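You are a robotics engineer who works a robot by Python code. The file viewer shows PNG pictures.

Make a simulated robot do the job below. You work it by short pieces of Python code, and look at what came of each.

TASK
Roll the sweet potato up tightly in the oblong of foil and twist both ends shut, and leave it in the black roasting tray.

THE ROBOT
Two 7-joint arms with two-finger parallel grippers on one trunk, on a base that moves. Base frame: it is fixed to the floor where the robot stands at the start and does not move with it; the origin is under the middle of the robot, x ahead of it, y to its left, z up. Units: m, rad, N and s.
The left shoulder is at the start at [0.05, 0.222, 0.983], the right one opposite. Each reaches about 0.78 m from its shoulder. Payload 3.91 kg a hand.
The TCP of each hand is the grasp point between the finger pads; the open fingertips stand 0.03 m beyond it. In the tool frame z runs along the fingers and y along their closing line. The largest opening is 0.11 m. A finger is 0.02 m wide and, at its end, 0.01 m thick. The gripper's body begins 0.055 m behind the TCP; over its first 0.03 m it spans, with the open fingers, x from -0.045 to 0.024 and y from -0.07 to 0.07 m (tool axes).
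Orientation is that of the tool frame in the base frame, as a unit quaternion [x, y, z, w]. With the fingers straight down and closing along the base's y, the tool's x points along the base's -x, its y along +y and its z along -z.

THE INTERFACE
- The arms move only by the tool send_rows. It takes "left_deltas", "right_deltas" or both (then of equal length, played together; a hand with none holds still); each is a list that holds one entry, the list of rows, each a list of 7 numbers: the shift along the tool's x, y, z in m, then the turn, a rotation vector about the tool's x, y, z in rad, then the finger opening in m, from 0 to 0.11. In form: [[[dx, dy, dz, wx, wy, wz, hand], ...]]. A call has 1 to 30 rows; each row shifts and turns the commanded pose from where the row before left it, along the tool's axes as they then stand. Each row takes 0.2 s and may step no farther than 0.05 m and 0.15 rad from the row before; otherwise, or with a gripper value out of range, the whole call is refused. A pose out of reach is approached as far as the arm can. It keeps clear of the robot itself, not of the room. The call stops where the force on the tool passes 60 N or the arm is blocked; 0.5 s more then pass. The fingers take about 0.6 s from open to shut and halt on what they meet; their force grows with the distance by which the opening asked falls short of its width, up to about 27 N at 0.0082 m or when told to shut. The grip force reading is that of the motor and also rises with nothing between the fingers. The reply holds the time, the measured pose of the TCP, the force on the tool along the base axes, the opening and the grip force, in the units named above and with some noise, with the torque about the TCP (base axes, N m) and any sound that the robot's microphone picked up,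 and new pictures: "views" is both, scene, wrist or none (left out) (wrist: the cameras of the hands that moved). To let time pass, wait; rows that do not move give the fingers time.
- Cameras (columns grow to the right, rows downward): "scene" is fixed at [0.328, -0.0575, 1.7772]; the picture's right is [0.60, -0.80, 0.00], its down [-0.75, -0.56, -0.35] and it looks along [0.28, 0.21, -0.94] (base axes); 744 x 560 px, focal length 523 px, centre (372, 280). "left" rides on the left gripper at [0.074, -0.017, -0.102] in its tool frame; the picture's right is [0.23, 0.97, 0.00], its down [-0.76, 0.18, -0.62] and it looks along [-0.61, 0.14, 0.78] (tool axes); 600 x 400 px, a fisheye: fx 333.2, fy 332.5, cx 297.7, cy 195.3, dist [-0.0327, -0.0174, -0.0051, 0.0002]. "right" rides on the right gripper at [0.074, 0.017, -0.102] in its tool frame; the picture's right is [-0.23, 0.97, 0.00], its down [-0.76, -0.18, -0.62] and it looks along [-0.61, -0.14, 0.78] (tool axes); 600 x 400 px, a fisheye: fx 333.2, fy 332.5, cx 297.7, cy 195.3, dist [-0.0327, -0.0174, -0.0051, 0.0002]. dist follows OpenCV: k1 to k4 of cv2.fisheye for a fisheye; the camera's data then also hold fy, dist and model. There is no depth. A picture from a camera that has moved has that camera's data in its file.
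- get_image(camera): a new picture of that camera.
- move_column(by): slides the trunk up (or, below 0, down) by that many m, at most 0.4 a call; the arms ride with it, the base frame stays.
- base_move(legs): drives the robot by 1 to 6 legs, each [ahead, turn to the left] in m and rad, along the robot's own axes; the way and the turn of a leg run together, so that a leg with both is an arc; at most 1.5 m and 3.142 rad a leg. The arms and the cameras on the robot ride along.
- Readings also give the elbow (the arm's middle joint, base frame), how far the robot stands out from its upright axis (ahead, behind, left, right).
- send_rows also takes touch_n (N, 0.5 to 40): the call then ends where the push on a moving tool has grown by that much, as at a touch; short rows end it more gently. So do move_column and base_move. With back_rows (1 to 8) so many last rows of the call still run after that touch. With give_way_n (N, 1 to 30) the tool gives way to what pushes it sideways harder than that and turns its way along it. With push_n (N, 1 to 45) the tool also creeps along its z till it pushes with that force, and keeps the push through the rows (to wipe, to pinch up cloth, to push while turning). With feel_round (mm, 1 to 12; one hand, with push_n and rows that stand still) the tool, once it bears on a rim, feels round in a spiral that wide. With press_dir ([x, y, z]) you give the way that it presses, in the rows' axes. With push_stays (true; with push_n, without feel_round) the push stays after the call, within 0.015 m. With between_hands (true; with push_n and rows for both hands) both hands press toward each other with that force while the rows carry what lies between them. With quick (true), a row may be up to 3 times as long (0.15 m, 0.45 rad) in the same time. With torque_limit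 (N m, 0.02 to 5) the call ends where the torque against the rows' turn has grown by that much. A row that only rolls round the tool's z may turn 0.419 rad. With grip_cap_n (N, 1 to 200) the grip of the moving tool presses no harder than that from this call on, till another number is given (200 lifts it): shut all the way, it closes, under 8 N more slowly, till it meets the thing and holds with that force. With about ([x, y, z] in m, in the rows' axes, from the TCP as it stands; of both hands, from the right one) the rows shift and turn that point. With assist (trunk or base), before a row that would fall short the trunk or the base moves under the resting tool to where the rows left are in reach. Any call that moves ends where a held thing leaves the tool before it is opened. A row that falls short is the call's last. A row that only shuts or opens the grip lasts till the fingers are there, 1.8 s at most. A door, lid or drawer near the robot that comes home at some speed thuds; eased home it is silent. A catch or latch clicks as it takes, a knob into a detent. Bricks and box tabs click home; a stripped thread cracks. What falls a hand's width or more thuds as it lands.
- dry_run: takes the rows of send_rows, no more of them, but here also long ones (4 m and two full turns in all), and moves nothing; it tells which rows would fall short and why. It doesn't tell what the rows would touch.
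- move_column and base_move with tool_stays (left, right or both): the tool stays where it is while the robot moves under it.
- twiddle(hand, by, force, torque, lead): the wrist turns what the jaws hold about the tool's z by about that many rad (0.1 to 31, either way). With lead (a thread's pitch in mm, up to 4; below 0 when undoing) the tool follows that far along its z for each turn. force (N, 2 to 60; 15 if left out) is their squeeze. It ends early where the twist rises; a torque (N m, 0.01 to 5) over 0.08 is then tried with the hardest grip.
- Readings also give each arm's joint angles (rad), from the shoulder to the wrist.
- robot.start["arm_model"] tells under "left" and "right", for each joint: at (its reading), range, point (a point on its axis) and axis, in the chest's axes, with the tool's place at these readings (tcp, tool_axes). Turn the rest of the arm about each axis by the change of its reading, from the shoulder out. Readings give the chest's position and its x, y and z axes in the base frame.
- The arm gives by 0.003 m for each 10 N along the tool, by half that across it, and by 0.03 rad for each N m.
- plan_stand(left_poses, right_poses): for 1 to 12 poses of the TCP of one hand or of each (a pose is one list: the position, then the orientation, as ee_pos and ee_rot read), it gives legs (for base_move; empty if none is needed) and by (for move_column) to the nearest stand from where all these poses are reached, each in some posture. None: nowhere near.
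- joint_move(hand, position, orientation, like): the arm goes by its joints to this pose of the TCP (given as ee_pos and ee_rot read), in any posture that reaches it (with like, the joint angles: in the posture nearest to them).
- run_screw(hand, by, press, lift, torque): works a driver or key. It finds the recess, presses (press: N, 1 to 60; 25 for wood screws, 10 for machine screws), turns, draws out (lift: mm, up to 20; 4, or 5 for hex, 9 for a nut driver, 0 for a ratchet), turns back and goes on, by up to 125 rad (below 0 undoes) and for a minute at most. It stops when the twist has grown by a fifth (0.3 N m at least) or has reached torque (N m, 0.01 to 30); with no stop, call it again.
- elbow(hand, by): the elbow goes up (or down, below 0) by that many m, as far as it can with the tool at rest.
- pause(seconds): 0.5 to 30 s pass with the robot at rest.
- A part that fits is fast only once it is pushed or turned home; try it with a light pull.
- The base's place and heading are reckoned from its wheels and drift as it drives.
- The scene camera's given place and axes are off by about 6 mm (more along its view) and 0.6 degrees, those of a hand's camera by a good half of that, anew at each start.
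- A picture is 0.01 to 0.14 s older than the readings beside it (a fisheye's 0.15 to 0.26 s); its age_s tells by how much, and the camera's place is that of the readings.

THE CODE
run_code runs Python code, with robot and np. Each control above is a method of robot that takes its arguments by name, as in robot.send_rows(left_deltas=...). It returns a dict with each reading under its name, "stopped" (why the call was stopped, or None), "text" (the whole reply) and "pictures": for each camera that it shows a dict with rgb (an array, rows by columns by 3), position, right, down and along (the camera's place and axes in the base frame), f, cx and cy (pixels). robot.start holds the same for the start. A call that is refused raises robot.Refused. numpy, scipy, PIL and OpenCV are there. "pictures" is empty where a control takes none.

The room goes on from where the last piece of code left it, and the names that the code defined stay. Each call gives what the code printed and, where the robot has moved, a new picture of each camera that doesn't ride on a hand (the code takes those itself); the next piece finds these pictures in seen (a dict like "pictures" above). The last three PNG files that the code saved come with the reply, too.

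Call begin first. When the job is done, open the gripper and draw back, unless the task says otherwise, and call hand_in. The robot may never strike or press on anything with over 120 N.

Request:
begin()

```text
The code runs in /workdir/runs/start0.
t: 0.0
left_ee_pos: [0.3712, 0.16, 1.0905]
left_ee_rot: [0.0, 1.0, 0.0, 0.0]
left_force: [-0.5, -0.1, 0.7]
left_moment: [0.01, -0.01, 0.0]
left_finger_gap: 0.11
left_grasp_force: 0.1
left_joint angles: [2.278, 0.632, -1.51, 1.576, -0.951, 2.011, -2.035]
left_elbow: [0.2407, 0.3799, 1.1473]
right_ee_pos: [0.3184, -0.1244, 1.0674]
right_ee_rot: [0.0, 1.0, 0.001, 0.0]
right_force: [0.3, 0.5, -0.3]
right_moment: [0.0, -0.02, 0.0]
right_finger_gap: 0.1098
right_grasp_force: 0.1
right_joint angles: [2.126, 0.599, -1.265, 1.798, -0.923, 2.011, -1.717]
right_elbow: [0.2637, -0.3732, 1.1241]
trunk travel left (down, up): [-0.225, 0.257]
robot x, y, heading: [0.0001, 0.0015, -0.0]
stands out: [0.416, 0.293, 0.445, 0.44]
chest position: [-0.0001, 0.0002, 0.9835]
chest axes: [[1.0, 0.0, 0.0], [0.0, 1.0, 0.0], [0.0, 0.0, 1.0]]
at 0 s; pictures: scene
```

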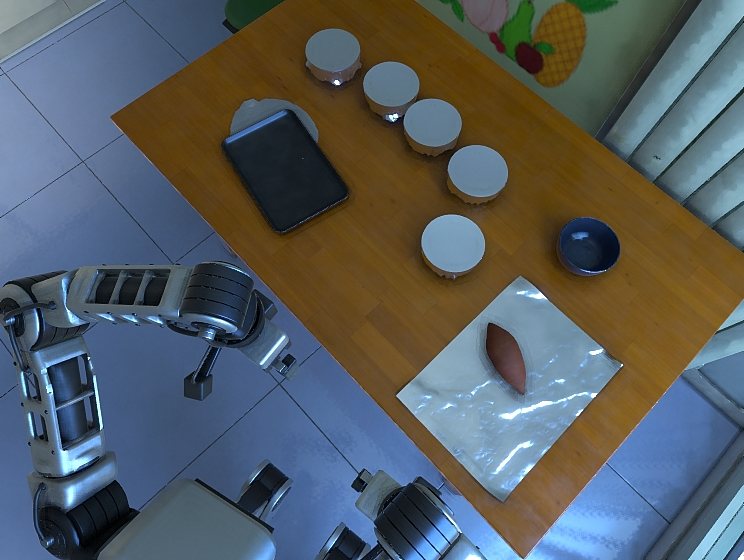

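```python
import numpy as np, cv2
from PIL import Image
print(robot.start.keys())
print({k:v for k,v in robot.start.items() if k not in ('pictures','text')})
p=robot.start['pictures']['scene']
print({k:v for k,v in p.items() if k!='rgb'})
im=Image.fromarray(p['rgb'])
im.crop((370,250,650,520)).resize((1120,1080),Image.LANCZOS).save('a.png')
for c in ['left','right']:
    r=robot.get_image(camera=c)
    q=r['pictures'][c]
    print({k:v for k,v in q.items() if k!='rgb'})
    Image.fromarray(q['rgb']).save(c+'.png')
```

```text
dict_keys(['stopped', 'text', 't', 'left_ee_pos', 'left_ee_rot', 'left_force', 'left_moment', 'left_finger_gap', 'left_grasp_force', 'left_joint angles', 'left_elbow', 'right_ee_pos', 'right_ee_rot', 'right_force', 'right_moment', 'right_finger_gap', 'right_grasp_force', 'right_joint angles', 'right_elbow', 'trunk travel left (down, up)', 'robot x, y, heading', 'stands out', 'chest position', 'chest axes', 'pictures', 'arm_model'])
{'stopped': None, 't': 0.0, 'left_ee_pos': [0.3712, 0.16, 1.0905], 'left_ee_rot': [0.0, 1.0, 0.0, 0.0], 'left_force': [-0.5, -0.1, 0.7], 'left_moment': [0.01, -0.01, 0.0], 'left_finger_gap': 0.11, 'left_grasp_force': 0.1, 'left_joint angles': [2.278, 0.632, -1.51, 1.576, -0.951, 2.011, -2.035], 'left_elbow': [0.2407, 0.3799, 1.1473], 'right_ee_pos': [0.3184, -0.1244, 1.0674], 'right_ee_rot': [0.0, 1.0, 0.001, 0.0], 'right_force': [0.3, 0.5, -0.3], 'right_moment': [0.0, -0.02, 0.0], 'right_finger_gap': 0.1098, 'right_grasp_force': 0.1, 'right_joint angles': [2.126, 0.599, -1.265, 1.798, -0.923, 2.011, -1.717], 'right_elbow': [0.2637, -0.3732, 1.1241], 'trunk travel left (down, up)': [-0.225, 0.257], 'robot x, y, heading': [0.0001, 0.0015, -0.0], 'stands out': [0.416, 0.293, 0.445, 0.44], 'chest position': [-0.0001, 0.0002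, 0.9835], 'chest axes': [[1.0, 0.0, 0.0], [0.0, 1.0, 0.0], [0.0, 0.0, 1.0]], 'arm_model': {'left': {'at': [2.27713, 0.63146, -1.51006, 1.57638, -0.95155, 2.00992, -2.03523], 'range': [[-1.15192, 2.96706], [-0.40143, 2.56563], [-2.56563, 2.56563], [0.03491, 2.51327], [-2.86234, 2.86234], [-2.00713, 2.00713], [-3.00197, 3.00197]], 'point': [[0.05, 0.1578, 0.0], [0.05, 0.2222, 0.0], [0.1048, 0.2749, 0.0468], [0.2409, 0.3818, 0.1645], [0.2906, 0.319, 0.2143], [0.37, 0.1605, 0.2977], [0.3701, 0.1605, 0.2427]], 'axis': [[0.0, -1.0, 0.0], [-0.6491, 0.0, 0.7607], [-0.614, -0.5903, -0.5239], [0.6752, -0.049, -0.736], [-0.4054, 0.8089, -0.4258], [0.8937, 0.4486, 0.0013], [-0.0015, 0.0, 1.0]], 'slides': [False, False, False, False, False, False, False], 'tcp': [0.3703, 0.1605, 0.1077], 'tool_axes': [[-1.0, -0.0007, -0.0015], [-0.0007, 1.0, 0.0], [0.0015, 0.0, -1.0]]}, 'right': {'at': [2.12511, 0.599, -1.26501, 1.79821, -0.92363, 2.00992, -1.7174], 'range': [[-1.15192, 2.96706], [-0.40143, 2.56563], [-2.56563, 2.56563], [0.03491, 2.51327], [-2.86234, 2.86234], [-2.00713, 2.00713], [-3.00197, 3.00197]], 'point': [[0.05, -0.1578, 0.0], [0.05, -0.2222, 0.0], [0.1127, -0.2726, 0.0388], [0.2649, -0.3743, 0.1402], [0.2922, -0.2993, 0.1904], [0.3182, -0.1241, 0.274], [0.3182, -0.124, 0.219]], 'axis': [[0.0, -1.0, 0.0], [0.5264, 0.0, -0.8502], [0.7022, -0.5638, 0.4348], [-0.6463, -0.2486, 0.7215], [0.1327, 0.8945, 0.427], [-0.9892, 0.1467, 0.0], [0.0002, 0.0019, -1.0]], 'slides': [False, False, False, False, False, False, False], 'tcp': [0.3182, -0.1237, 0.084], 'tool_axes': [[-1.0, 0.0006, -0.0002], [0.0006, 1.0, 0.0019], [0.0002, 0.0019, -1.0]]}}}
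{'position': array([ 0.328 , -0.0575,  1.7772]), 'right': array([ 0.5996, -0.8003,  0.    ]), 'down': array([-0.7489, -0.561 , -0.3528]), 'along': array([ 0.2823,  0.2115, -0.9357]), 'f': 522.9, 'cx': 372.0, 'cy': 280.0, 'age_s': 0.037}
{'position': array([0.2974, 0.1441, 1.1909]), 'right': array([-2.276e-01,  9.738e-01, -5.000e-04]), 'down': array([0.7616, 0.1783, 0.623 ]), 'along': array([ 0.6068,  0.1413, -0.7822]), 'f': 333.2, 'cx': 297.7, 'cy': 195.3, 'fy': 332.5, 'dist': array([-0.0327, -0.0174, -0.0051,  0.0002]), 'model': 'fisheye', 'age_s': 0.237}
{'position': array([ 0.2454, -0.1056,  1.169 ]), 'right': array([2.269e-01, 9.739e-01, 9.000e-04]), 'down': array([ 0.7621, -0.1782,  0.6224]), 'along': array([ 0.6063, -0.1405, -0.7827]), 'f': 333.2, 'cx': 297.7, 'cy': 195.3, 'fy': 332.5, 'dist': array([-0.0327, -0.0174, -0.0051,  0.0002]), 'model': 'fisheye', 'age_s': 0.163}
at 0 s; pictures: a.png, left.png, right.png
```

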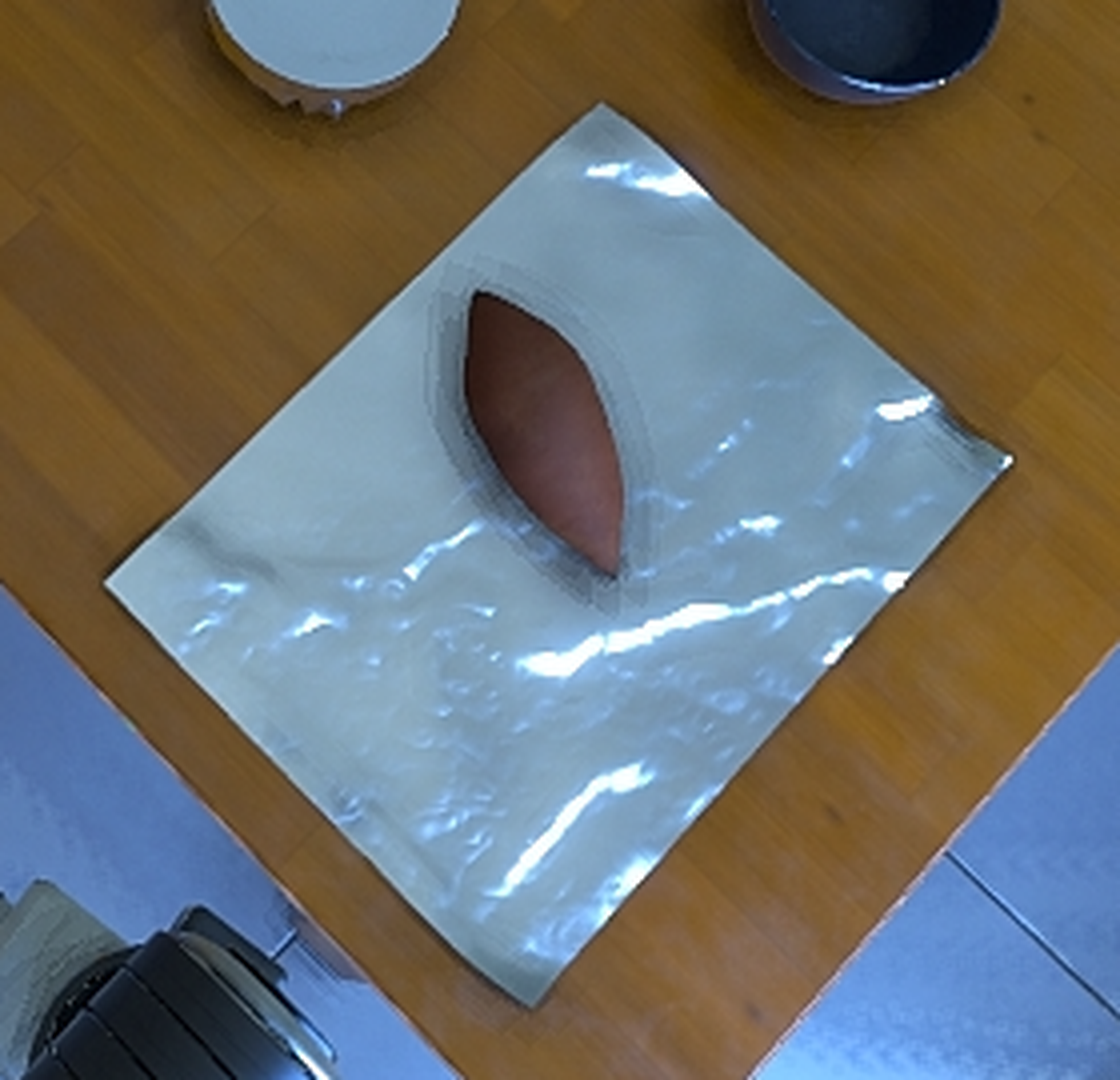

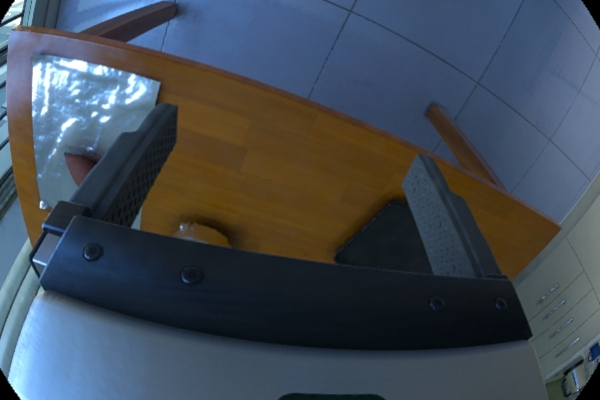

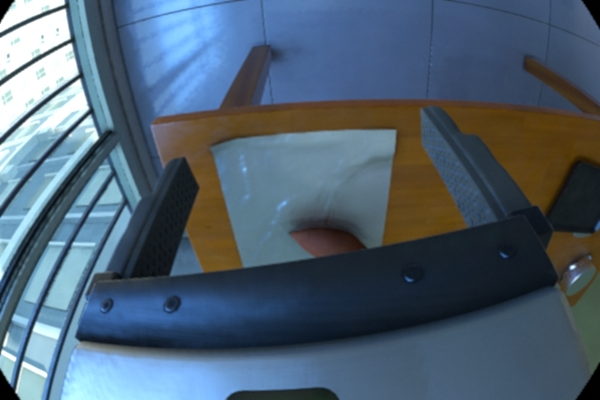

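```python
from scipy.spatial.transform import Rotation as R, Slerp
def ray(p,u,v):
    if p.get('model')=='fisheye':
        K=np.array([[p['f'],0,p['cx']],[0,p['fy'],p['cy']],[0,0,1.]])
        xd=(u-p['cx'])/p['f']; yd=(v-p['cy'])/p['fy']; td=np.hypot(xd,yd); t=td; k=p['dist']
        for i in range(20):
            t=td/(1+k[0]*t**2+k[1]*t**4+k[2]*t**6+k[3]*t**8)
        s=np.sin(t)/max(td,1e-9)
        d=xd*s*p['right']+yd*s*p['down']+np.cos(t)*p['along']
    else:
        d=(u-p['cx'])/p['f']*p['right']+(v-p['cy'])/p['f']*p['down']+p['along']
    return np.array(p['position']),d/np.linalg.norm(d)
def proj(p,X):
    d=np.array(X,float)-p['position']; x=d@p['right'];y=d@p['down'];z=d@p['along']
    if p.get('model')=='fisheye':
        r=np.hypot(x,y); t=np.arctan2(r,z);k=p['dist']
        td=t*(1+k[0]*t**2+k[1]*t**4+k[2]*t**6+k[3]*t**8)
        return np.array([p['cx']+p['f']*td*x/max(r,1e-9),p['cy']+p['fy']*td*y/max(r,1e-9)])
    return np.array([p['cx']+p['f']*x/z,p['cy']+p['f']*y/z])
def onz(p,u,v,z):
    o,d=ray(p,u,v); return o+d*(z-o[2])/d[2]
def tri(*obs):
    A=np.zeros((3,3));b=np.zeros(3)
    for p,u,v in obs:
        o,d=ray(p,u,v);M=np.eye(3)-np.outer(d,d);A+=M;b+=M@o
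    X=np.linalg.solve(A,b)
    return X,[np.round(proj(p,X)-[u,v],1) for p,u,v in obs]
np.set_printoptions(precision=4,suppress=True)
S0=robot.start['pictures']['scene']
L0=robot.get_image(camera='left')['pictures']['left']
R0=robot.get_image(camera='right')['pictures']['right']
print(tri((S0,397,396),(R0,396,130),(L0,160,82)))
print(tri((S0,503,502),(R0,211,147),(L0,34,55)))
print(tri((S0,524,558),(R0,152,124),(L0,13,30)))
print(tri((S0,111,118),(L0,560,229)))
print(tri((S0,524,395),(R0,290,234),(L0,64,153)))
```

```text
(array([ 0.4736, -0.0136,  0.7656]), [array([2.4, 1.1]), array([ 2.9, -1.7]), array([0.1, 0.6])])
(array([ 0.4372, -0.2705,  0.77  ]), [array([ 1.9, -0.6]), array([ 2.9, -3.5]), array([-1.9,  0.5])])
(array([ 0.3844, -0.3496,  0.7582]), [array([ 2.1, -0.8]), array([ 3.1, -2. ]), array([-1.3, -0.9])])
(array([0.6015, 0.9297, 0.7355]), [array([ 1.4, -0.2]), array([ 0.9, -0.5])])
(array([ 0.6145, -0.2009,  0.7858]), [array([1.2, 0.3]), array([ 1.9, -1.9]), array([-1. ,  0.7])])
at 0 s; pictures: none, as the robot has not moved
```

```python
def projN(p,X):
    d=X-p['position']; x=d@p['right'];y=d@p['down'];z=d@p['along']
    if p.get('model')=='fisheye':
        r=np.hypot(x,y); t=np.arctan2(r,z);k=p['dist']
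        td=t*(1+k[0]*t**2+k[1]*t**4+k[2]*t**6+k[3]*t**8)
        return p['cx']+p['f']*td*x/np.maximum(r,1e-9),p['cy']+p['fy']*td*y/np.maximum(r,1e-9)
    return p['cx']+p['f']*x/z,p['cy']+p['f']*y/z
def topdown(p,x0,x1,y0,y1,z,res=0.0005,name='top.png',grid=0.05):
    xs=np.arange(x1,x0,-res);ys=np.arange(y1,y0,-res)
    Y,X=np.meshgrid(ys,xs)
    P=np.stack([X,Y,np.full_like(X,z)],-1)
    u,v=projN(p,P)
    im=cv2.remap(p['rgb'],u.astype(np.float32),v.astype(np.float32),cv2.INTER_CUBIC)
    im=np.ascontiguousarray(im)
    if grid:
        ov=im.copy()
        for gx in np.arange(np.ceil(x0/grid)*grid,x1,grid):
            r=int(round((x1-gx)/res));cv2.line(ov,(0,r),(im.shape[1],r),(255,255,0),1);cv2.putText(im,'%.2f'%gx,(2,r-2),0,0.45,(255,255,0),1);cv2.putText(ov,'%.2f'%gx,(2,r-2),0,0.45,(255,255,0),1)
        for gy in np.arange(np.ceil(y0/grid)*grid,y1,grid):
            c=int(round((y1-gy)/res));cv2.line(ov,(c,0),(c,im.shape[0]),(255,255,0),1);cv2.putText(im,'%.2f'%gy,(c+2,12),0,0.45,(255,255,0),1);cv2.putText(ov,'%.2f'%gy,(c+2,12),0,0.45,(255,255,0),1)
        im=cv2.addWeighted(im,0.7,ov,0.3,0)
    Image.fromarray(im).save(name)
topdown(S0,0.3,1.15,-0.45,0.8,0.755,res=0.001,grid=0.1)
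topdown(S0,0.35,0.9,-0.42,0.13,0.755,res=0.0005,name='top2.png')
for uv in [(521,276),(623,365),(503,502),(397,396)]:
    print(onz(S0,*uv,0.76))
print(onz(S0,489,323,0.785),onz(S0,524,394,0.785))
```

```text
[ 0.8283 -0.0709  0.76  ]
[ 0.7873 -0.3278  0.76  ]
[ 0.4354 -0.2704  0.76  ]
[ 0.4733 -0.0086  0.76  ]
[ 0.693  -0.0716  0.785 ] [ 0.6154 -0.1981  0.785 ]
at 0 s; pictures: top.png, top2.png
```

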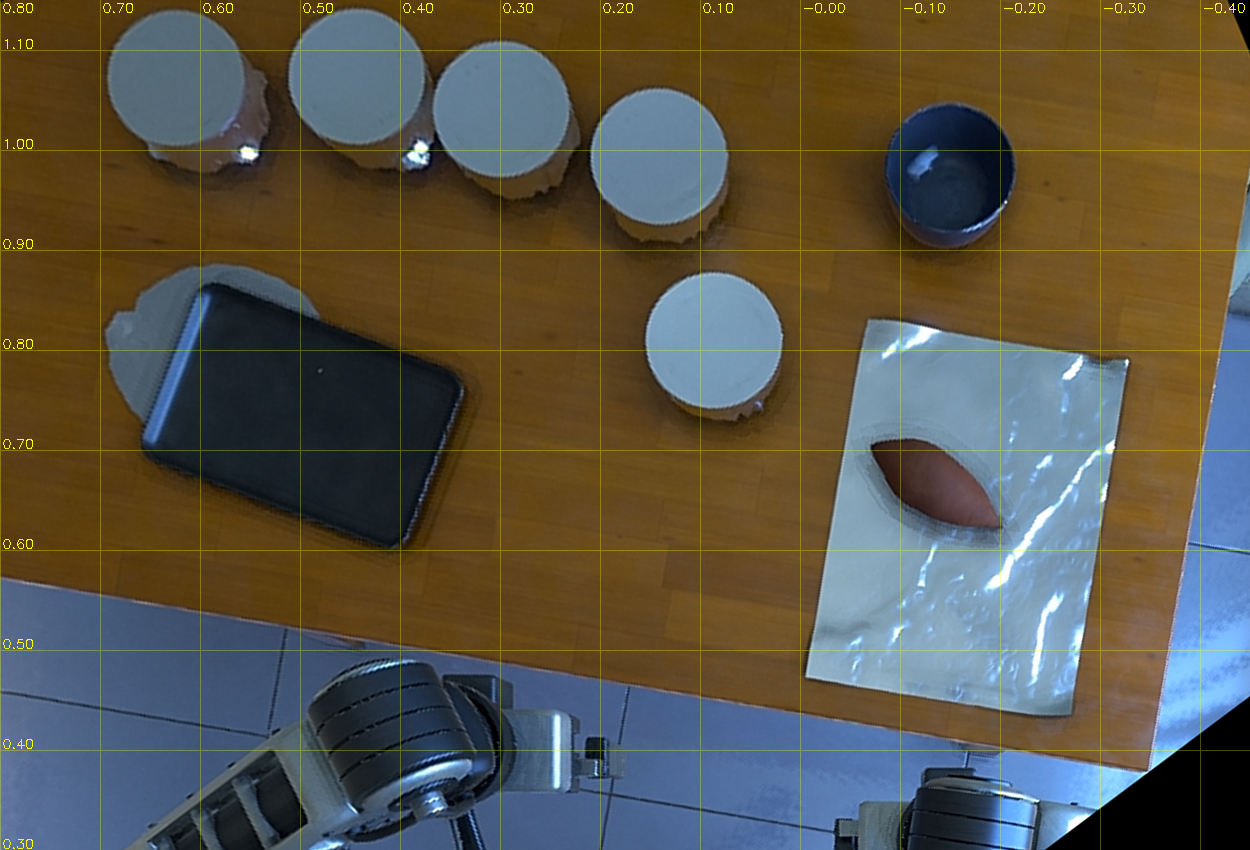

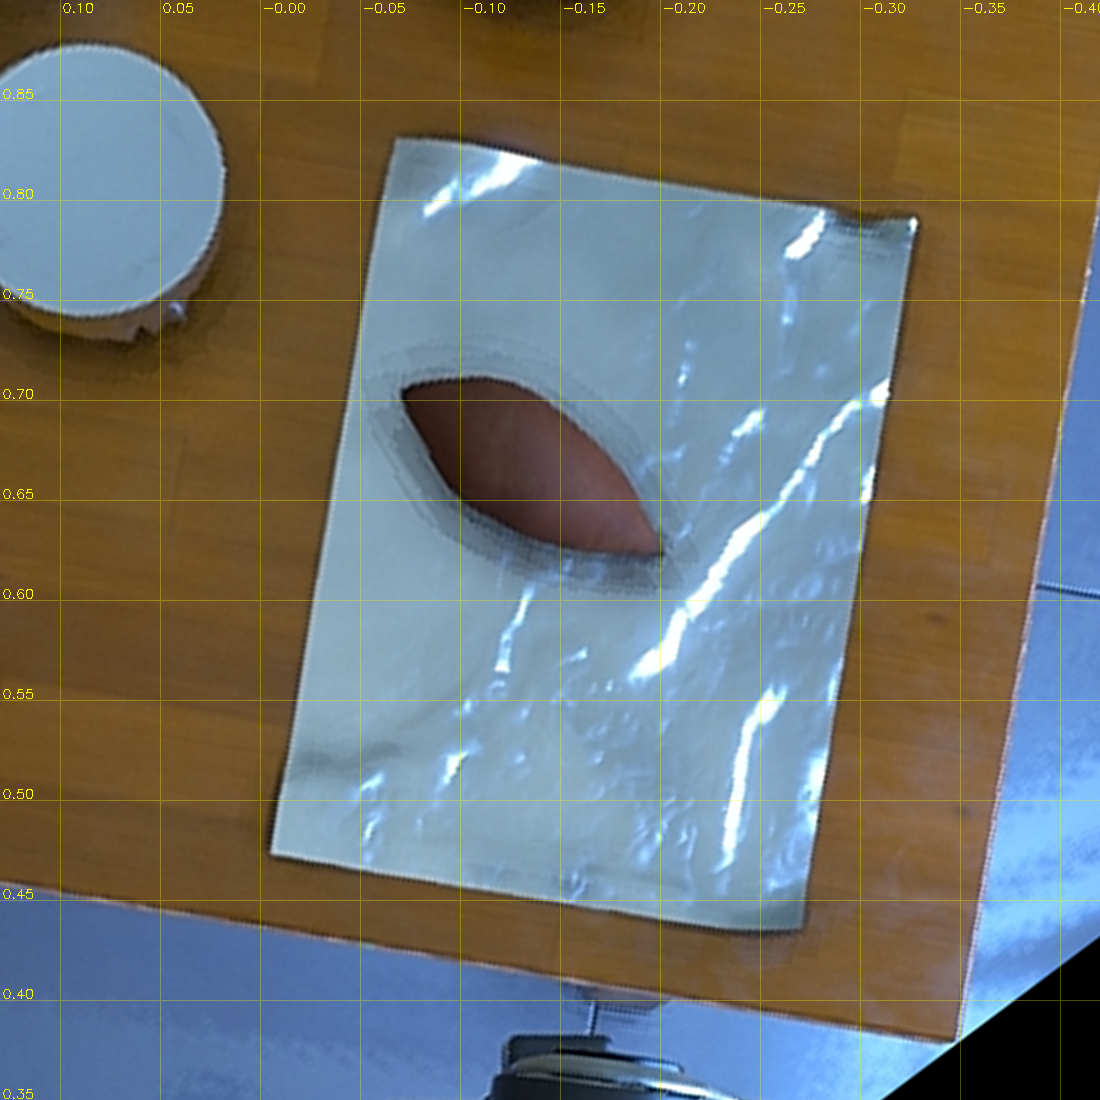

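```python
import time
print('leg foot R',tri((R0,262,48),(L0,172,8)), onz(R0,262,48,0),onz(L0,172,8,0))
print('leg foot L',tri((R0,527,62),(L0,433,108)), onz(R0,527,62,0),onz(L0,433,108,0))
for uv in [(275,468),(345,530)]:
    print(onz(S0,*uv,0.15))
for uv in [(195,480),(275,528),(270,560)]:
    print(onz(S0,*uv,1.08))
Image.fromarray(S0['rgb']).crop((0,240,520,560)).resize((1300,800),Image.LANCZOS).save('a.png')
```

```text
leg foot R (array([ 0.4867, -0.2945, -0.0445]), [array([0. , 0.5]), array([ 0.2, -0.4])]) [ 0.4761 -0.2872  0.    ] [ 0.4817 -0.2792  0.    ]
leg foot L (array([0.652 , 0.7789, 0.0226]), [array([ 0.2, -1.6]), array([-1. ,  1.5])]) [0.6677 0.7951 0.    ] [0.6514 0.7927 0.    ]
[0.1776 0.1849 0.15  ]
[ 0.1708 -0.0802  0.15  ]
[0.1931 0.1169 1.08  ]
[0.2116 0.0018 1.08  ]
[ 0.1819 -0.0158  1.08  ]
at 0 s; pictures: a.png
```

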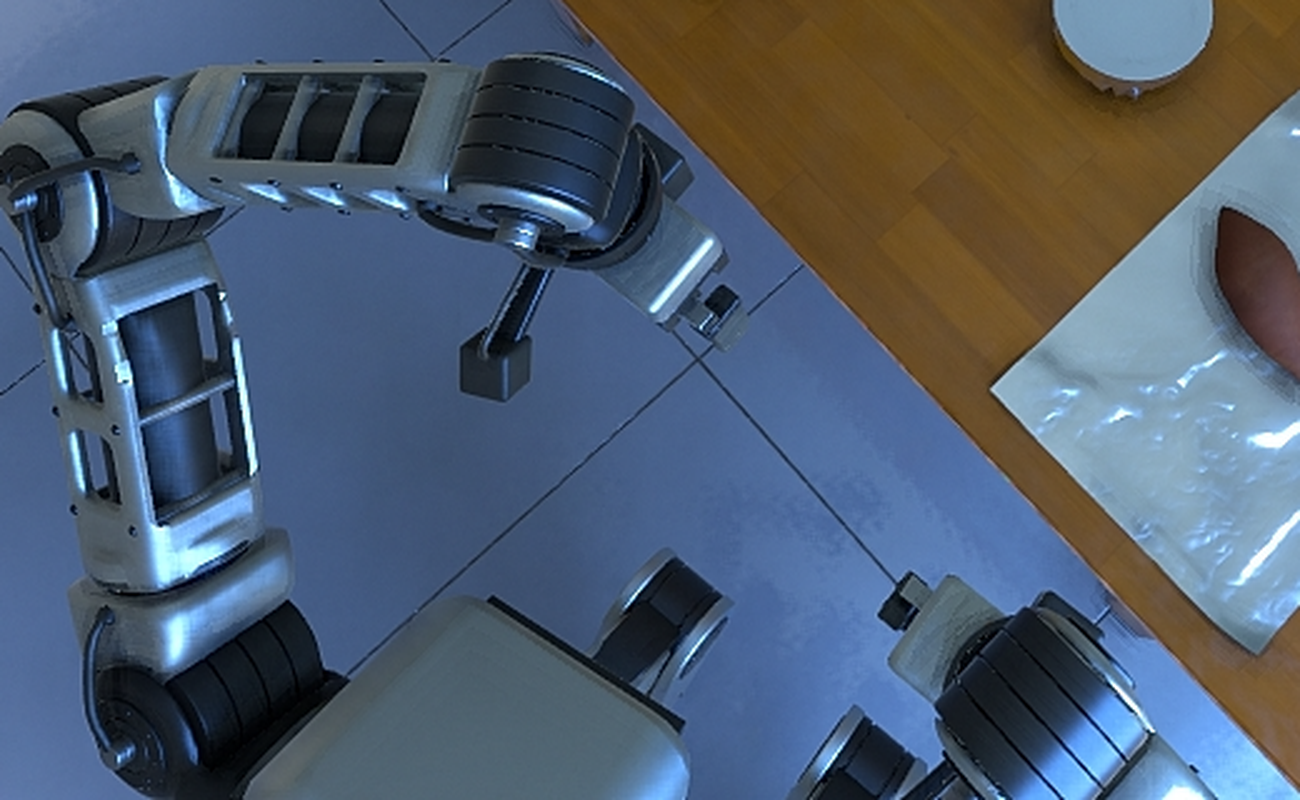

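```python
TH=np.radians(-9.6)
RT=R.from_euler('z',TH)
def W(p): return RT.apply(np.array(p,float))      # table->base
def T(p): return RT.inv().apply(np.array(p,float))
last=dict(robot.start)
GR={'left':0.11,'right':0.11}
def upd(r):
    global last
    last={**last,**{k:v for k,v in r.items() if k!='pictures'}}
    return r
def pose(h):
    return T(last[h+'_ee_pos']), RT.inv()*R.from_quat(last[h+'_ee_rot'])
def ori(z,y=None,x=None):
    z=np.array(z,float);z/=np.linalg.norm(z)
    if y is not None:
        y=np.array(y,float);y=y-z*(y@z);y/=np.linalg.norm(y);x=np.cross(y,z)
    else:
        x=np.array(x,float);x=x-z*(x@z);x/=np.linalg.norm(x);y=np.cross(z,x)
    return R.from_matrix(np.stack([x,y,z],1))
def st(hs=('left','right')):
    for h in hs:
        p,r=pose(h);m=r.as_matrix()
        print(h,'t=%.1f'%last['t'],'p',p,'z',np.round(m[:,2],2),'y',np.round(m[:,1],2),'F',np.round(T(last[h+'_force']),1),'M',np.round(T(last[h+'_moment']),2),'gap',last[h+'_finger_gap'],'gf',last[h+'_grasp_force'],'q',np.round(last[h+'_joint angles'],2))
def mkrows(paths,vs=0.03,ws=0.12,start=None):
    # paths: hand -> list of (pos,rot,grip[,n]); equal counts of waypoints
    cur={h:(start[h] if start and h in start else pose(h)) for h in paths}; g={h:GR[h] for h in paths}
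    rows={h:[] for h in paths}
    N=len(next(iter(paths.values())))
    for i in range(N):
        n=1;tg={}
        for h in paths:
            w=paths[h][i];p=cur[h][0] if w[0] is None else np.array(w[0],float);r=cur[h][1] if w[1] is None else w[1]
            gg=g[h] if len(w)<3 or w[2] is None else w[2]
            tg[h]=(p,r,gg)
            n=max(n,int(np.ceil(np.linalg.norm(p-cur[h][0])/vs-1e-6)),int(np.ceil((cur[h][1].inv()*r).magnitude()/ws-1e-6)),w[3] if len(w)>3 else 1)
        for h in paths:
            p0,r0=cur[h];p1,r1,g1=tg[h];dv=(r0.inv()*r1).as_rotvec();pp,rr=p0,r0
            for k in range(1,n+1):
                p=p0+(p1-p0)*k/n;r=r0*R.from_rotvec(dv*k/n)
                rows[h].append([float(a) for a in [*rr.inv().apply(p-pp),*(rr.inv()*r).as_rotvec(),min(0.11,max(0,g[h]+(g1-g[h])*k/n))]])
                pp,rr=p,r
            cur[h]=(p1,r1);g[h]=g1
    return rows
def go(left=None,right=None,vs=0.03,ws=0.12,start=None,quiet=False,**kw):
    paths={h:(w if isinstance(w,list) else [w]) for h,w in (('left',left),('right',right)) if w is not None}
    rows=mkrows(paths,vs,ws,start);n=len(next(iter(rows.values())))
    for i in range(0,n,30):
        r=upd(robot.send_rows(**{h+'_deltas':[rows[h][i:i+30]] for h in rows},**kw))
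        for h in rows: GR[h]=rows[h][i:i+30][-1][6]
        extra=[l for l in r['text'].split('\n') if not any(l.startswith(s) for s in ('t:','left_','right_','trunk travel','robot x','stands out','chest'))]
        if extra: print(extra)
        if r['stopped']: print('STOPPED',r['stopped']);break
    if not quiet: st(list(paths))
    return r
def dry(left=None,right=None,start=None):
    paths={h:(w if isinstance(w,list) else [w]) for h,w in (('left',left),('right',right)) if w is not None}
    rows=mkrows(paths,1,1.0,start)
    r=robot.dry_run(**{h+'_deltas':[rows[h]] for h in rows});print(r['text']);return r
def cam(c):
    r=robot.get_image(camera=c);p=dict(r['pictures'][c])
    for k in ('position','right','down','along'): p[k]=T(p[k])
    return p
def show(p,name,scale=2,flip=False,box=None):
    im=Image.fromarray(p['rgb'])
    if box: im=im.crop(box)
    im=im.resize((int(im.width*scale),int(im.height*scale)),Image.LANCZOS)
    if flip: im=im.rotate(180)
    im.save(name)
def zoom(p,X,half=110,scale=4,name='z.png'):
    u,v=proj(p,X);u=int(u);v=int(v);box=(u-half,v-half,u+half,v+half);show(p,name,scale,box=box);print('zoom box',box,'scale',scale)
t0=time.time()
r=upd(robot.base_move(legs=[[0,float(TH)],[0.12,0]]))
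print(r['text'],time.time()-t0)
st()
```

```text
t: 2.1
left_ee_pos: [0.5077, 0.0752, 1.091]
left_ee_rot: [0.084, 0.996, 0.0, 0.001]
left_force: [-0.3, 0.0, 0.0]
left_moment: [-0.02, -0.02, -0.03]
left_finger_gap: 0.11
left_grasp_force: 0.1
left_joint angles: [2.278, 0.632, -1.51, 1.576, -0.951, 2.011, -2.035]
left_elbow: [0.4204, 0.3153, 1.1487]
right_ee_pos: [0.4078, -0.1961, 1.0664]
right_ee_rot: [0.085, 0.996, 0.0, -0.001]
right_force: [-0.6, -0.7, -0.1]
right_moment: [-0.03, 0.01, -0.02]
right_finger_gap: 0.1098
right_grasp_force: 0.2
right_joint angles: [2.126, 0.599, -1.264, 1.799, -0.923, 2.011, -1.716]
right_elbow: [0.3132, -0.4362, 1.1232]
trunk travel left (down, up): [-0.225, 0.257]
robot x, y, heading: [0.1143, -0.0168, -0.169]
stands out: [0.416, 0.293, 0.445, 0.44]
chest position: [0.115, -0.0204, 0.9827]
chest axes: [[0.9858, -0.1682, -0.0002], [0.1682, 0.9858, 0.0], [0.0002, 0.0, 1.0]] 2.2749898433685303
left t=2.1 p [0.488  0.1588 1.091 ] z [ 0.  0. -1.] y [0. 1. 0.] F [-0.3 -0.1  0. ] M [-0.02 -0.02 -0.03] gap 0.11 gf 0.1 q [ 2.28  0.63 -1.51  1.58 -0.95  2.01 -2.04]
right t=2.1 p [ 0.4348 -0.1253  1.0664] z [-0. -0. -1.] y [ 0.  1. -0.] F [-0.5 -0.8 -0.1] M [-0.03  0.   -0.02] gap 0.1098 gf 0.2 q [ 2.13  0.6  -1.26  1.8  -0.92  2.01 -1.72]
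at 2 s; pictures: scene
```

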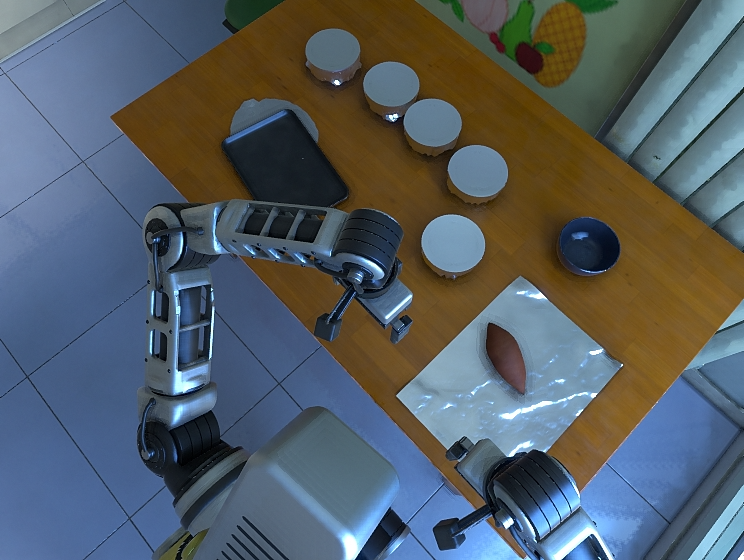

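```python
DOWN=ori([0,0,-1],y=[0,1,0])
t0=time.time()
go(right=([0.58,-0.09,0.92],DOWN,0.11))
print(time.time()-t0)
A=cam('right');show(A,'a.png',2,flip=True)
go(right=([0.66,-0.07,0.88],DOWN,0.11))
B=cam('right');show(B,'b.png',2,flip=True)
C=cam('left');show(C,'c.png',2,flip=True)
```

```text
["right joints allow a turn about the tool's z of: [5.411, -0.873]"]
right t=4.0 p [ 0.5833 -0.0893  0.9226] z [-0.  0. -1.] y [0. 1. 0.] F [-0.8  0.2  0. ] M [-0.01  0.03  0.  ] gap 0.1098 gf 0.0 q [ 1.93  0.44 -1.65  1.51 -1.25  1.66 -2.07]
1.260146141052246
["right joints allow a turn about the tool's z of: [5.585, -0.698]"]
right t=5.1 p [ 0.659  -0.0692  0.88  ] z [ 0.01  0.   -1.  ] y [-0.01  1.    0.  ] F [-0.1  0.4 -0.5] M [ 0.03 -0.    0.02] gap 0.1098 gf 0.1 q [ 1.81  0.24 -1.69  1.1  -1.34  1.62 -2.3 ]
at 5 s; pictures: scene, a.png, b.png, c.png
```

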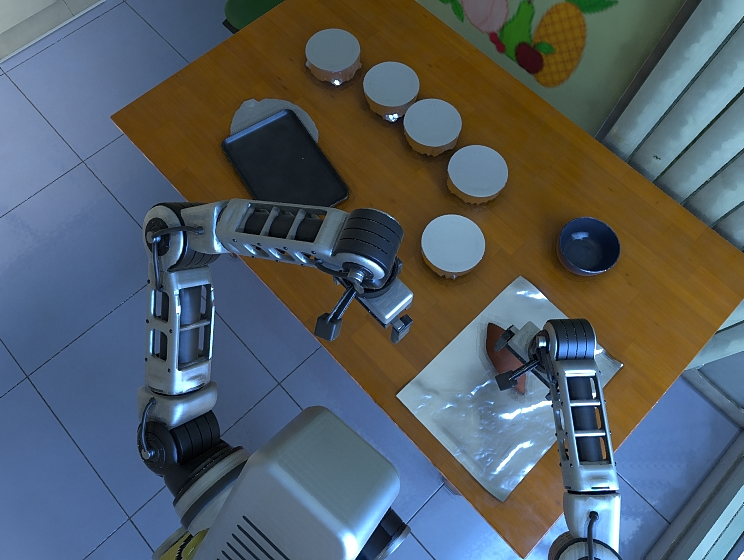

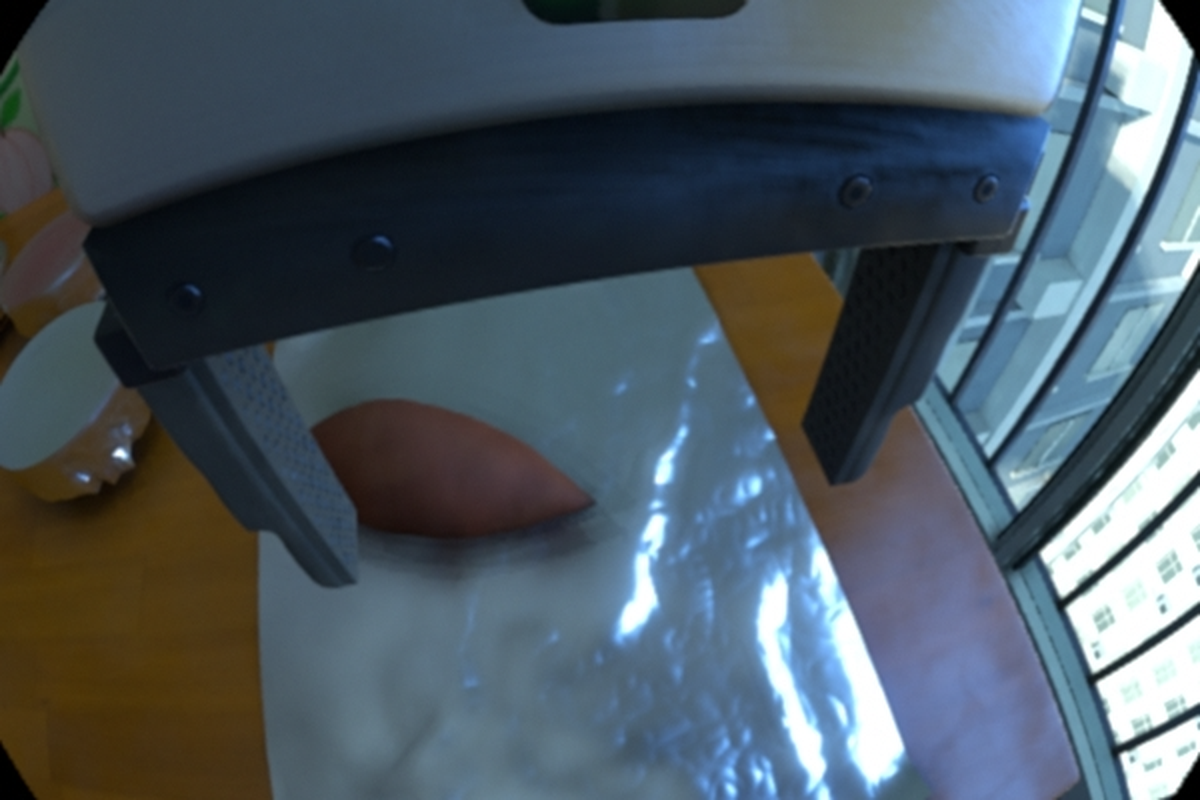

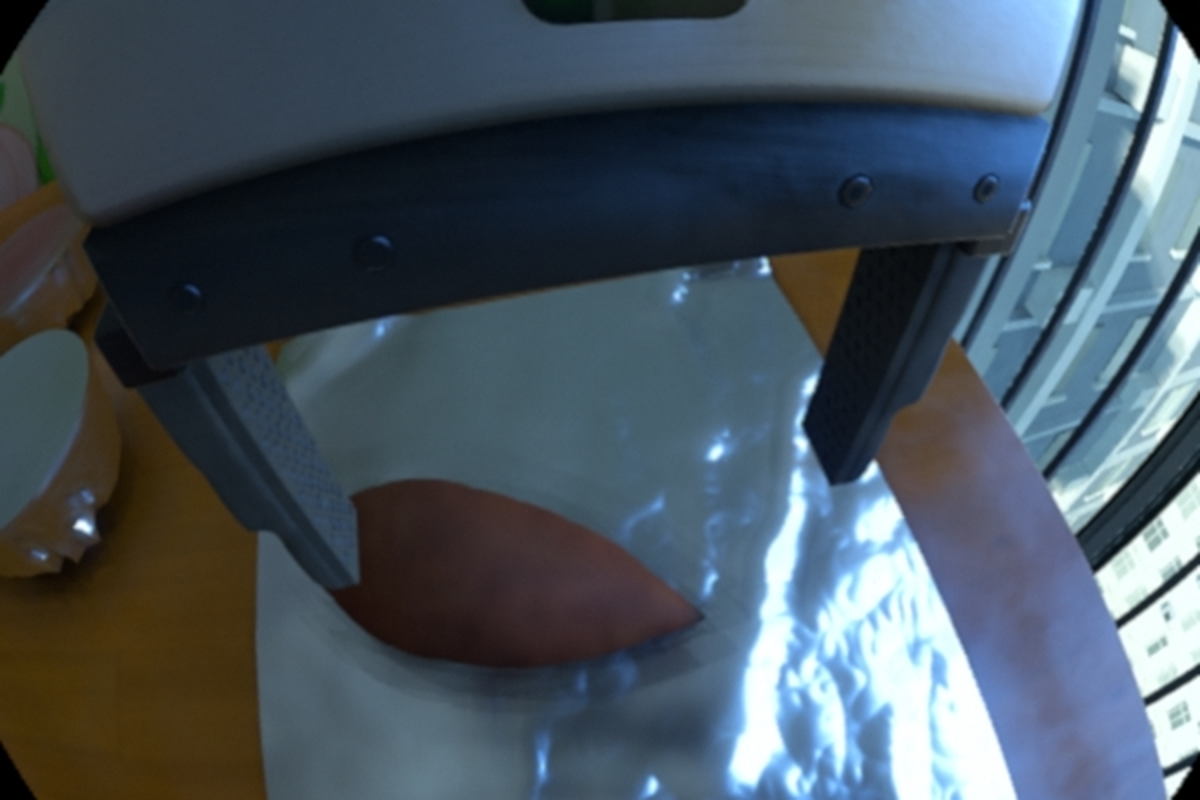

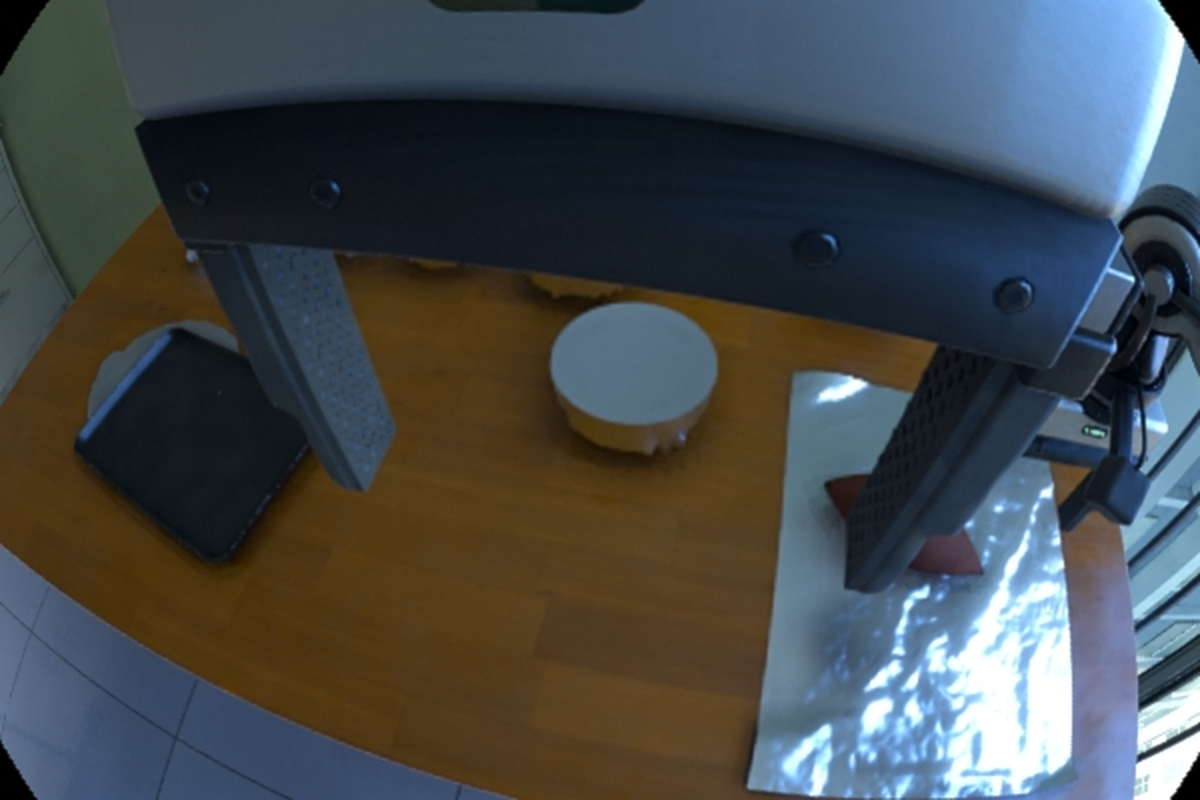

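```python
go(left=([0.54,0.18,0.83],DOWN,0.0))
go(left=([0.54,0.18,0.80],DOWN,0.0))
r=go(left=([0.54,0.18,0.765],DOWN,0.0),vs=0.002,touch_n=3)
print(r['text'])
r=upd(robot.pause(seconds=0.6));st(['left'])
Lc=cam('left');show(Lc,'a.png',2,flip=True)
```

```text
["left joints allow a turn about the tool's z of: [0.873, -5.236]"]
left t=7.3 p [0.5401 0.1812 0.8297] z [-0.  0. -1.] y [0. 1. 0.] F [-0.5  0.3  0. ] M [-0.04 -0.01 -0.01] gap 0.0 gf 21.0 q [ 1.96  0.78 -1.93  1.89 -1.33  1.41 -2.1 ]
["left joints allow a turn about the tool's z of: [0.873, -5.236]"]
left t=8.0 p [0.5381 0.1816 0.8013] z [ 0.   -0.01 -1.  ] y [ 0.    1.   -0.01] F [-0.5  0.8  0.5] M [-0.02 -0.   -0.03] gap 0.0 gf 20.2 q [ 1.9   0.79 -1.96  1.9  -1.4   1.35 -2.09]
["left joints allow a turn about the tool's z of: [0.873, -5.236]", "stopped in row 13 (left hand): the force on the tool changed by as much as was asked; the commanded pose now lies on the row's line, as far along as the tool got"]
STOPPED stopped in row 13 (left hand): the force on the tool changed by as much as was asked; the commanded pose now lies on the row's line, as far along as the tool got
left t=11.1 p [0.5408 0.1768 0.7801] z [-0. -0. -1.] y [ 0.  1. -0.] F [-0.8 -0.2  1. ] M [-0.04 -0.02  0.01] gap 0.0 gf 20.3 q [ 1.87  0.76 -1.99  1.89 -1.43  1.3  -2.08]
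t: 11.1
left_ee_pos: [0.5627, 0.0841, 0.7801]
left_ee_rot: [0.084, 0.996, 0.0, -0.001]
left_force: [-0.8, -0.1, 1.0]
left_moment: [-0.04, -0.01, 0.01]
left_finger_gap: 0.0
left_grasp_force: 20.3
left_joint angles: [1.869, 0.757, -1.993, 1.89, -1.426, 1.304, -2.075]
left_elbow: [0.4532, 0.3405, 1.0421]
right_ee_pos: [0.637, -0.1783, 0.8799]
right_ee_rot: [0.08, 0.997, 0.001, 0.005]
right_force: [-0.7, -0.3, 0.0]
right_moment: [-0.02, -0.02, -0.02]
right_finger_gap: 0.1098
right_grasp_force: 0.1
right_joint angles: [1.826, 0.237, -1.717, 1.105, -1.318, 1.599, -2.295]
right_elbow: [0.3997, -0.3461, 1.0563]
left joints allow a turn about the tool's z of: [0.873, -5.236]
trunk travel left (down, up): [-0.226, 0.256]
robot x, y, heading: [0.1175, -0.0201, -0.171]
stands out: [0.587, 0.293, 0.483, 0.34]
chest position: [0.1172, -0.0196, 0.9841]
chest axes: [[0.9858, -0.1682, 0.0001], [0.1682, 0.9858, 0.0], [-0.0001, 0.0, 1.0]]
stopped in row 13 (left hand): the force on the tool changed by as much as was asked; the commanded pose now lies on the row's line, as far along as the tool got
left t=11.7 p [0.5408 0.1768 0.7801] z [ 0. -0. -1.] y [ 0.  1. -0.] F [0.2 0.4 0.5] M [ 0.   -0.01  0.02] gap 0.0 gf 20.4 q [ 1.87  0.76 -1.99  1.89 -1.43  1.3  -2.08]
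at 12 s; pictures: scene, a.png
```

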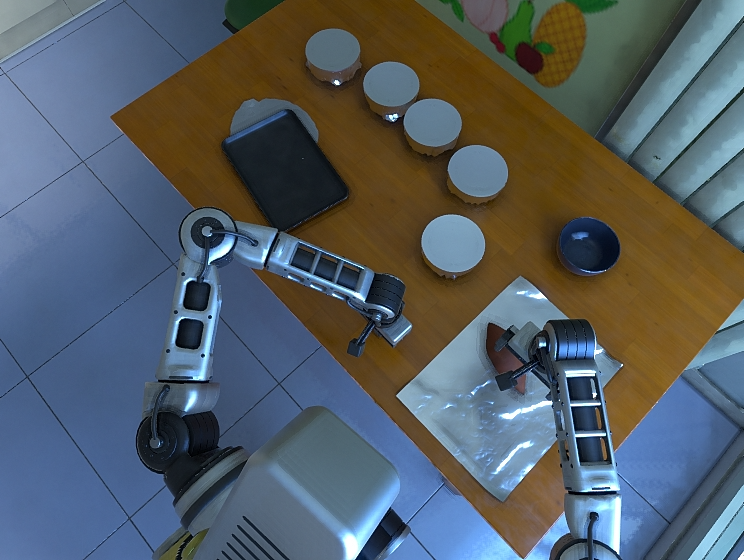

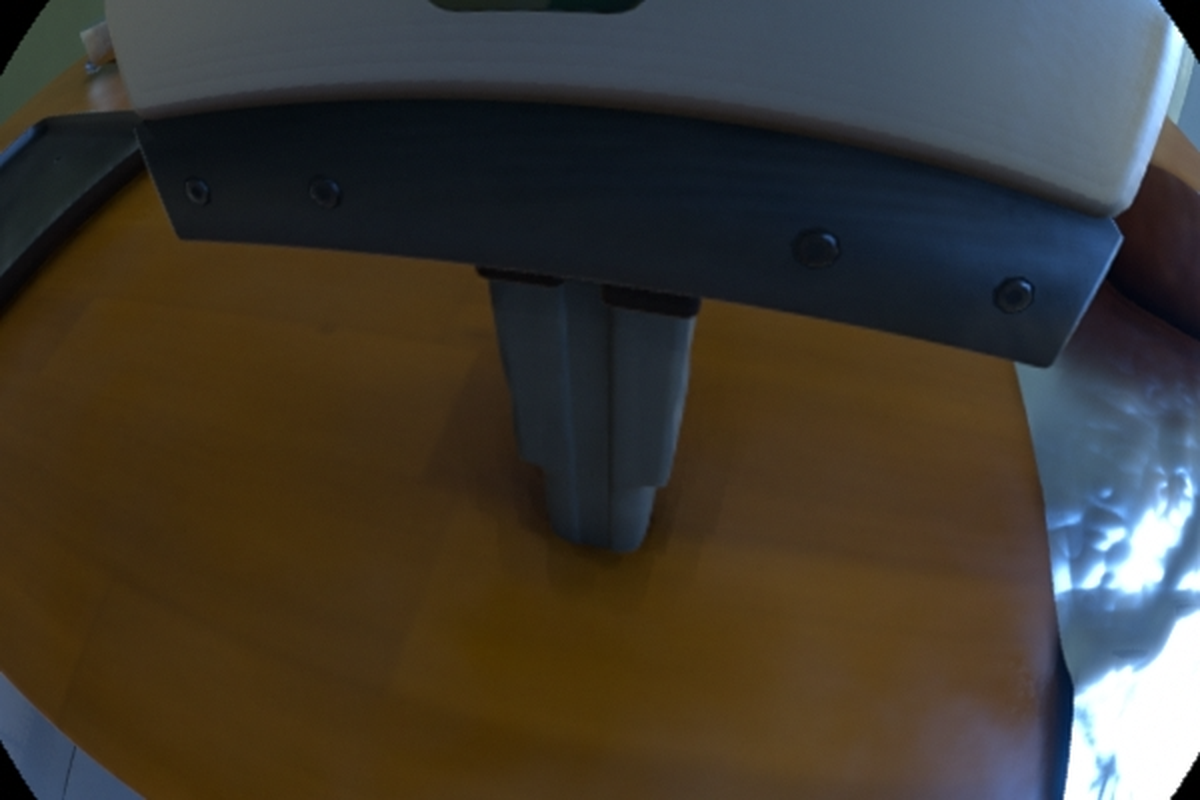

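```python
ZT=0.750
_go=go
def go(left=None,right=None,vs=0.03,ws=0.12,start=None,quiet=False,**kw):
    paths={h:(w if isinstance(w,list) else [w]) for h,w in (('left',left),('right',right)) if w is not None}
    rows=mkrows(paths,vs,ws,start);n=len(next(iter(rows.values())))
    for i in range(0,n,30):
        r=upd(robot.send_rows(**{h+'_deltas':[rows[h][i:i+30]] for h in rows},**kw))
        for h in rows: GR[h]=rows[h][i:i+30][-1][6]
        extra=[l for l in r['text'].split('\n') if not any(l.startswith(s) for s in ('t:','left_','right_','trunk travel','robot x','stands out','chest','left joints allow','right joints allow'))]
        if extra: print(extra)
        if r['stopped']: print('STOPPED');break
    if not quiet: st(list(paths))
    return r
go(left=([0.52,0.25,0.90],DOWN,0.11))
RP=ori([0,0,-1],y=[0.929,-0.37,0])
go(right=([0.667,-0.024,0.86],RP,0.11))
D=cam('right');show(D,'a.png',2)
topdown(D,0.55,0.80,-0.16,0.12,0.778,res=0.0003,name='b.png',grid=0.02)
topdown(B,0.55,0.80,-0.16,0.12,0.778,res=0.0003,name='c.png',grid=0.02)
```

```text
left t=13.2 p [0.5202 0.2485 0.9012] z [ 0. -0. -1.] y [ 0.  1. -0.] F [ 0.1  0.4 -0.1] M [0.01 0.02 0.02] gap 0.1101 gf 0.0 q [ 2.12  1.   -1.89  1.92 -1.25  1.61 -2.25]
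right t=17.0 p [ 0.6662 -0.0233  0.8591] z [-0. -0. -1.] y [ 0.93 -0.38 -0.  ] F [-0.1  0.1 -0.2] M [0.03 0.01 0.01] gap 0.1098 gf 0.0 q [ 1.83  0.06 -1.85  0.94 -1.21  1.53 -0.36]
at 17 s; pictures: scene, a.png, b.png, c.png
```

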